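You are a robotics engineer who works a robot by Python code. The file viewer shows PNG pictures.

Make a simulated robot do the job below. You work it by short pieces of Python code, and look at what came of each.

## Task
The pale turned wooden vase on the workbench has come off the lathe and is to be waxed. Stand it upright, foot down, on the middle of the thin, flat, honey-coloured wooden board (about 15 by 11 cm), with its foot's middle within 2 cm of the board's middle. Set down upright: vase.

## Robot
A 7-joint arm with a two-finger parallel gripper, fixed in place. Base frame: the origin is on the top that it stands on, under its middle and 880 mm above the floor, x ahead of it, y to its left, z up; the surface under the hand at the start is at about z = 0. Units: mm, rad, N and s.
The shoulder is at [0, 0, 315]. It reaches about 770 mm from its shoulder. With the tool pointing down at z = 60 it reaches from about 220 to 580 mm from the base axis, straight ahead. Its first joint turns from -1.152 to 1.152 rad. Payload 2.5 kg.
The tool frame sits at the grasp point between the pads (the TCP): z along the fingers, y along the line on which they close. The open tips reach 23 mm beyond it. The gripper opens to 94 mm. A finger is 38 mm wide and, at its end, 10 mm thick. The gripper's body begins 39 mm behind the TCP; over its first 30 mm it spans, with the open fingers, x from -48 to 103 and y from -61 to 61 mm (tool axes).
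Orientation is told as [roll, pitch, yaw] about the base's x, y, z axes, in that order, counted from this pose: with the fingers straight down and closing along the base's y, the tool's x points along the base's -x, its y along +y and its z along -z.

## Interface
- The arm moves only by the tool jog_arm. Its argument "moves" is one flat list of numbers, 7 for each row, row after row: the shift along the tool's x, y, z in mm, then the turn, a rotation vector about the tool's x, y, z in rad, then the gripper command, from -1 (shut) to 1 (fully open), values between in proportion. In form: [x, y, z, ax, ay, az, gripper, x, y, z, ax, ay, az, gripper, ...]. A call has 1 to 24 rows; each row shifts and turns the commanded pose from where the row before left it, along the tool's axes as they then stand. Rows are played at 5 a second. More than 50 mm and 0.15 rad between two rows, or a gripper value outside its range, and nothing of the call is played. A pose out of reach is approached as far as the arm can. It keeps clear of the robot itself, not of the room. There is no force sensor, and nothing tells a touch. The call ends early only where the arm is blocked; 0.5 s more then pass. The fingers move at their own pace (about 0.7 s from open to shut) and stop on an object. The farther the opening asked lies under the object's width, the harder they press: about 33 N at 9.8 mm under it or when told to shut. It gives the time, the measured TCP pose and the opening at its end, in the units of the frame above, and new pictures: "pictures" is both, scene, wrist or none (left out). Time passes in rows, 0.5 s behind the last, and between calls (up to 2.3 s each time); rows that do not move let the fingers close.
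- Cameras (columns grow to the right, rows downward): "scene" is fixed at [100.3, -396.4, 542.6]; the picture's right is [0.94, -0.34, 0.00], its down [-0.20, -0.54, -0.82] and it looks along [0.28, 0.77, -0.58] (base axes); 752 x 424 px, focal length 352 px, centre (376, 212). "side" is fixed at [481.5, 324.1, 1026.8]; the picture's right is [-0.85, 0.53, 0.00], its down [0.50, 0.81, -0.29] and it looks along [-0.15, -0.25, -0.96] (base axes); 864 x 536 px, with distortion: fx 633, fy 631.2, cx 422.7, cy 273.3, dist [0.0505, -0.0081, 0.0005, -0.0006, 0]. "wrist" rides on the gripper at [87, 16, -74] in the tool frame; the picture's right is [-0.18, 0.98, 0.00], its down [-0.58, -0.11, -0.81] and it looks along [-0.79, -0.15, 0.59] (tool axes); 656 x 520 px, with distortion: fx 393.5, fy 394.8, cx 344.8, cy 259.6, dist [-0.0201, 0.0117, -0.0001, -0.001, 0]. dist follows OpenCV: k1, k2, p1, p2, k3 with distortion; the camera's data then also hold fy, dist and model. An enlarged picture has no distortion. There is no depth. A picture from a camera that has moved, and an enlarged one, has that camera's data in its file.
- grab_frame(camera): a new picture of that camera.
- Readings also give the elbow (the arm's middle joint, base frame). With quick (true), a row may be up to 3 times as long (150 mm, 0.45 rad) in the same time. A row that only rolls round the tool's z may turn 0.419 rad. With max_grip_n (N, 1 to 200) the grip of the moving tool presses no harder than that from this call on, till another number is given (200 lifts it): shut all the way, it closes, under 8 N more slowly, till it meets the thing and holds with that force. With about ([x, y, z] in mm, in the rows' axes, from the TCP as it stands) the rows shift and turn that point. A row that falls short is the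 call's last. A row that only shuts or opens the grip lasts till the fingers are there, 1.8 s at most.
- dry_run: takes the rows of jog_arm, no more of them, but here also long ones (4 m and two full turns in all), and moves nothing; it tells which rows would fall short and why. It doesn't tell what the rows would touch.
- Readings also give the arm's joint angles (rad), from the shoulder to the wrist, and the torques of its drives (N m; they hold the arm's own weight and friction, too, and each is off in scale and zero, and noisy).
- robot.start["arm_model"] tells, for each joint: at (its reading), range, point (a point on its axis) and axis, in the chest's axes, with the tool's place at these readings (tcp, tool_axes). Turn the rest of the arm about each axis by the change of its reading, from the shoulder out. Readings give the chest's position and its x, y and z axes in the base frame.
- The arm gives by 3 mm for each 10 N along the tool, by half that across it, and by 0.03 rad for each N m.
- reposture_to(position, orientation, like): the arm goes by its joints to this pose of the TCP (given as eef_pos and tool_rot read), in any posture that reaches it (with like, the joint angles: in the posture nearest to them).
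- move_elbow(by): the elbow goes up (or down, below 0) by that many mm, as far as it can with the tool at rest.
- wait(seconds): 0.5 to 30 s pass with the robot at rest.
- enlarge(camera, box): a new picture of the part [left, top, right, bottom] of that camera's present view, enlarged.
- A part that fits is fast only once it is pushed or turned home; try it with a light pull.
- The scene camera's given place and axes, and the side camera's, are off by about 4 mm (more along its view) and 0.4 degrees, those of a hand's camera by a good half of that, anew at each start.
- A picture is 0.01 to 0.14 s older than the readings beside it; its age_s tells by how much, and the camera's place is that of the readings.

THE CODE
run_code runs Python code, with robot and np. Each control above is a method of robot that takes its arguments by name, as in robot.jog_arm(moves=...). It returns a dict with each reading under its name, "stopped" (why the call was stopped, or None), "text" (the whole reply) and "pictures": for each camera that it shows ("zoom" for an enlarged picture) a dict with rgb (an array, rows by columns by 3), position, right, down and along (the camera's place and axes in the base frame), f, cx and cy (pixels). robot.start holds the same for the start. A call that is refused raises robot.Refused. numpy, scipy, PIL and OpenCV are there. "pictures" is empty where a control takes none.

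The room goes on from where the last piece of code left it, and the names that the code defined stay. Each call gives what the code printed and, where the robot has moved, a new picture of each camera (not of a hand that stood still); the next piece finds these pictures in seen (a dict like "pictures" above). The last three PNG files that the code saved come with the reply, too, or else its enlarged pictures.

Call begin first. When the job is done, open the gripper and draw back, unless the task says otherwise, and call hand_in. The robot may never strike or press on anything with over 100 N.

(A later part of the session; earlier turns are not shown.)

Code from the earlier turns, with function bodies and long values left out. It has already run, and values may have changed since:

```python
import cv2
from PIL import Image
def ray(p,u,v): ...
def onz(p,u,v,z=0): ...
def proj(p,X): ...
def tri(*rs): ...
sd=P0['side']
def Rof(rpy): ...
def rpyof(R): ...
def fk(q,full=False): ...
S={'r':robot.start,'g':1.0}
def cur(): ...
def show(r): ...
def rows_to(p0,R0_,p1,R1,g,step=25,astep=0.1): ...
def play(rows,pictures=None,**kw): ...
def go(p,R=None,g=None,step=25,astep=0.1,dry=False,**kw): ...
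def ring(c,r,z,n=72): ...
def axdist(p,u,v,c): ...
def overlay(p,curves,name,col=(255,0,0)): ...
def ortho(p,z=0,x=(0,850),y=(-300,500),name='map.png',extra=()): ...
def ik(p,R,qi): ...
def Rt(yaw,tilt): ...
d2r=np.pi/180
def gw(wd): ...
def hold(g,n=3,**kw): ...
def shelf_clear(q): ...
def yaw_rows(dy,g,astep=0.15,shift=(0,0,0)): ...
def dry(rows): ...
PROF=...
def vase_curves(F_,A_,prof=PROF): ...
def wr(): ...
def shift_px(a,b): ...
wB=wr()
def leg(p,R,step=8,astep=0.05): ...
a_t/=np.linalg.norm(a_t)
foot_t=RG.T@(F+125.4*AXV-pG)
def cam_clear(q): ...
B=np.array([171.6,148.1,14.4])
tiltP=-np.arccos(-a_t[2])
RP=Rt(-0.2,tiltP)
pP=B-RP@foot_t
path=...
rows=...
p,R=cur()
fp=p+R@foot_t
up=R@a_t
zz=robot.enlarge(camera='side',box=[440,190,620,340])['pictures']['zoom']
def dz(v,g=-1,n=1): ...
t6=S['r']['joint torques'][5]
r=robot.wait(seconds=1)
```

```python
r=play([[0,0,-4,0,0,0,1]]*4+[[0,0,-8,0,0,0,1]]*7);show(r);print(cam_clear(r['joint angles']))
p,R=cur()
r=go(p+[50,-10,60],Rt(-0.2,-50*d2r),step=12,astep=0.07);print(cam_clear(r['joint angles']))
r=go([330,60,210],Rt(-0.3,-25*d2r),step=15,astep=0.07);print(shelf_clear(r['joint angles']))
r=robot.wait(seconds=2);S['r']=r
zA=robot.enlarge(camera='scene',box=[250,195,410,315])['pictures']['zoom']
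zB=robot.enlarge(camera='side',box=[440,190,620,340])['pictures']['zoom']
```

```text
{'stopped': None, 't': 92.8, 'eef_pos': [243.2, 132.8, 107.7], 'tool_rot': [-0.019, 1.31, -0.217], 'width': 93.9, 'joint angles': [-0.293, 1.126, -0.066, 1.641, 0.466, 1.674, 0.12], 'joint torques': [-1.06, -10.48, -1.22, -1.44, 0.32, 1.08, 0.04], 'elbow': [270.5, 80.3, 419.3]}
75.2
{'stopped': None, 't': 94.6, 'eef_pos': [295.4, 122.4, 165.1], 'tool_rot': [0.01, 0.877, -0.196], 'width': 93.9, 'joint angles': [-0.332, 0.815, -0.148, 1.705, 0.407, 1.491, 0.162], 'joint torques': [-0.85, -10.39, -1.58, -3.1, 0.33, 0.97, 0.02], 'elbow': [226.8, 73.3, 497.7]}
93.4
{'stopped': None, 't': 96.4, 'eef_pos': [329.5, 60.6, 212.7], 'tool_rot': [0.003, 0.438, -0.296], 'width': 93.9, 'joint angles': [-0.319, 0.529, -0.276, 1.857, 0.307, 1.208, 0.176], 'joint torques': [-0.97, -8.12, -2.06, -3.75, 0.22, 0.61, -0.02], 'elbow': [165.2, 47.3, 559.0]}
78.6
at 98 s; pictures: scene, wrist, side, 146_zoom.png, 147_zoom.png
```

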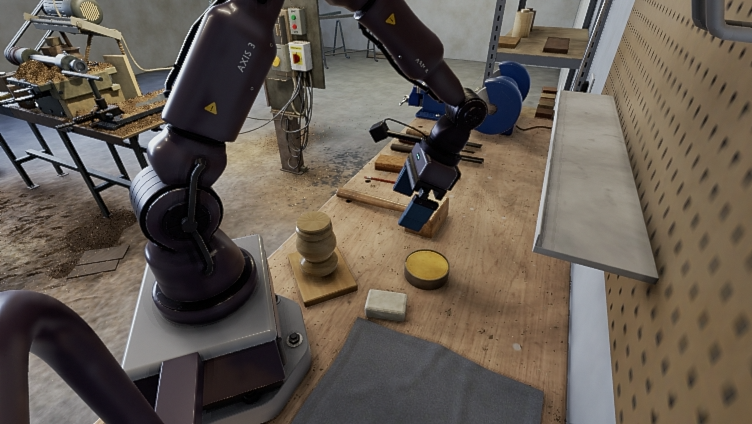

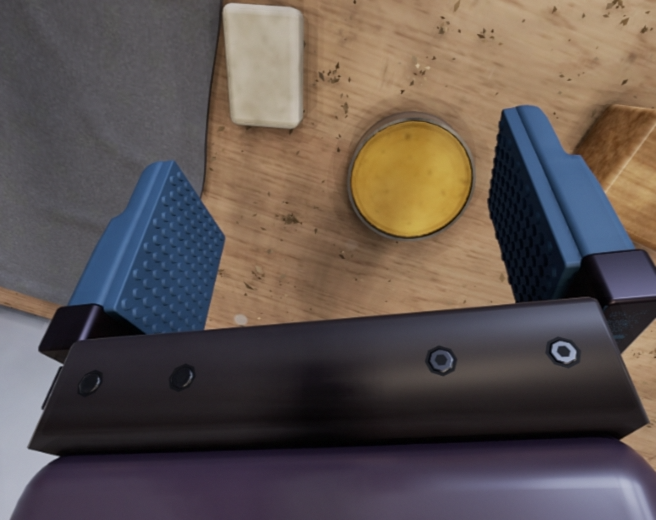

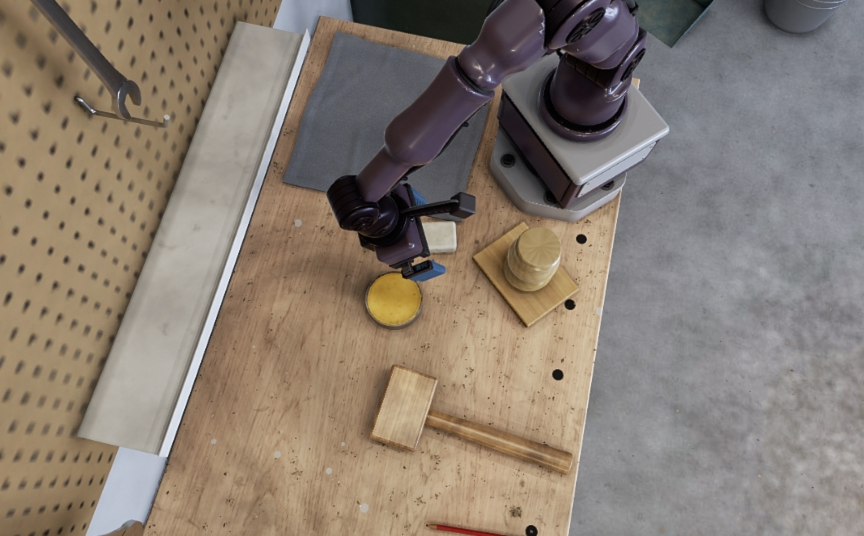

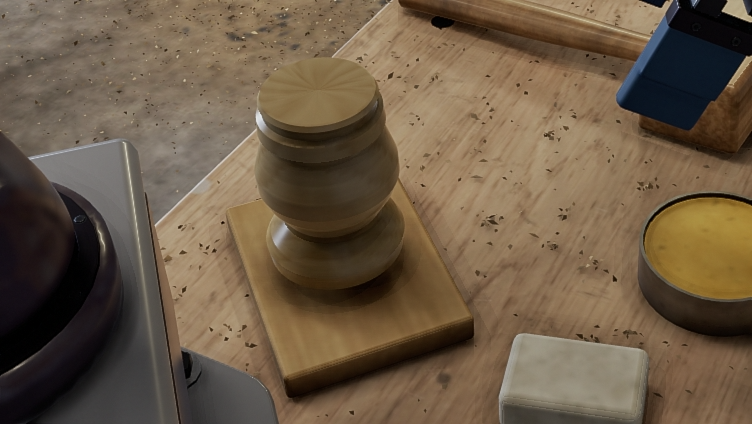

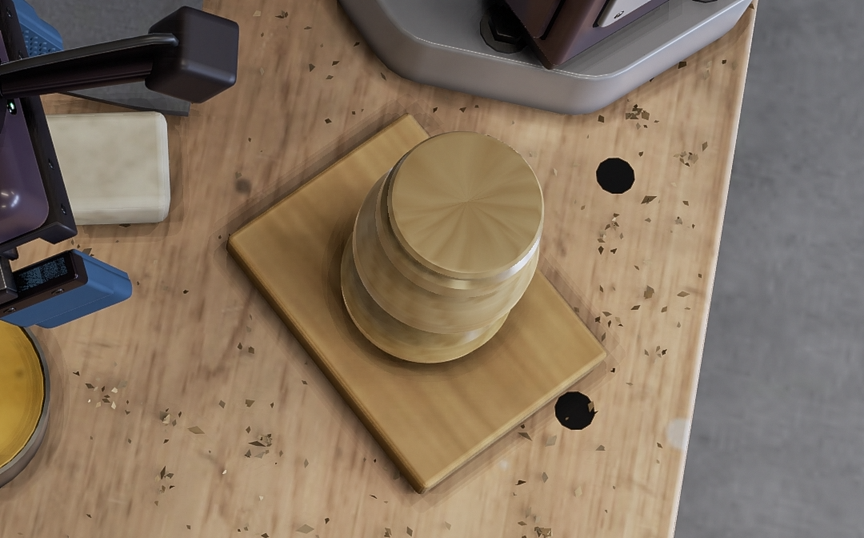

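```python
T,e=tri(ray(zA,317,91),ray(zB,467,203));print('top centre',T,e)
bc=np.mean([onz(zB,*uv,17) for uv in [(409,113),(228,240),(425,487),(607,355)]],0);print('board',bc,B,'offset',np.linalg.norm(T[:2]-bc[:2]),np.linalg.norm(T[:2]-B[:2]))
print('same camera offset',onz(zB,467,203,17+125.4)-bc)
def patch(p,c,z,half=55,k=4):
    xs=np.arange(half,-half,-1/k);X,Y=np.meshgrid(xs+c[0],xs+c[1],indexing='ij')
    uv=proj(p,np.stack([X.ravel(),Y.ravel(),np.full(X.size,z)],1)).reshape(*X.shape,2).astype(np.float32)
    return cv2.remap(p['rgb'],uv[...,0],uv[...,1],cv2.INTER_CUBIC)
now=robot.grab_frame(camera='side')['pictures']['side']
c0_=onz(sd,391.5,302,25);c1_=onz(now,393.5,299,25);print('tin',c0_,c1_,np.linalg.norm(c0_-c1_))
def enh(im):
    g=im[...,1].astype(np.float32);d=cv2.GaussianBlur(g,(0,0),4)-cv2.GaussianBlur(g,(0,0),22);return np.clip(128+d*18,0,255).astype(np.uint8)
a0=patch(sd,c0_,23);a1=patch(now,c1_,23)
Image.fromarray(np.vstack([np.hstack([a0,a1]),np.repeat(np.hstack([enh(a0),enh(a1)])[...,None],3,2)])).save('tin.png')
def polar(im):
    g=im[...,1].astype(np.float32);P=cv2.warpPolar(cv2.GaussianBlur(g,(0,0),3),(130,360),(220,220),130,cv2.WARP_POLAR_LINEAR);P=P-cv2.GaussianBlur(P,(0,0),20);return P-P.mean(0)
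A_,B_=polar(a0),polar(a1)
cc=[(A_*np.roll(B_,k,0)).sum()/np.sqrt((A_**2).sum()*(B_**2).sum()) for k in range(-180,180)];print('tin turn',np.argmax(cc)-180,max(cc))
print('mallet',onz(now,571,453,35)-onz(sd,570,452,35),onz(now,393,364,60)-onz(sd,391,365,60))
```

```text
top centre [169.637 148.106 141.895] [np.float64(0.23371141886810826), np.float64(0.23371141886812782)]
board [171.812 148.817  17.   ] [171.6 148.1  14.4] offset 2.2888068532736745 1.9631286260958765
same camera offset [ -2.233  -0.551 125.4  ]
tin [388.52   76.893  25.   ] [383.136  74.258  25.   ] 5.994076841756543
tin turn -1 0.7260478
mallet [-0.428  1.942  0.   ] [-3.382  0.294  0.   ]
at 98 s; pictures: tin.png
```

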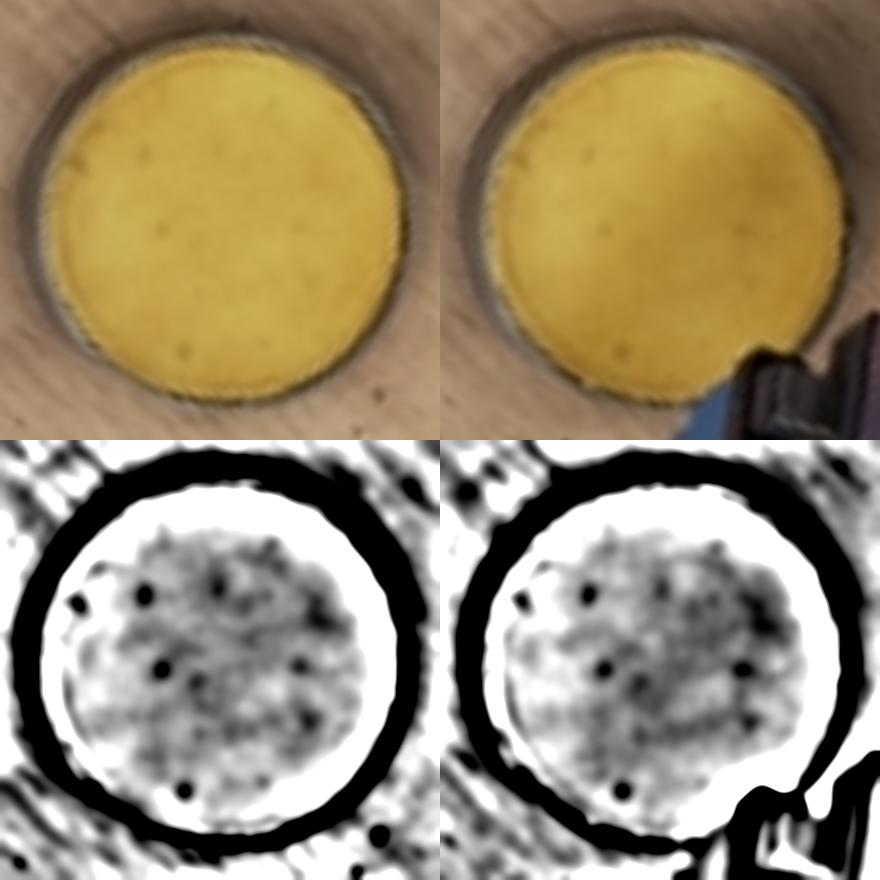

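Request:
hand_in()

```text
Handed in.
```

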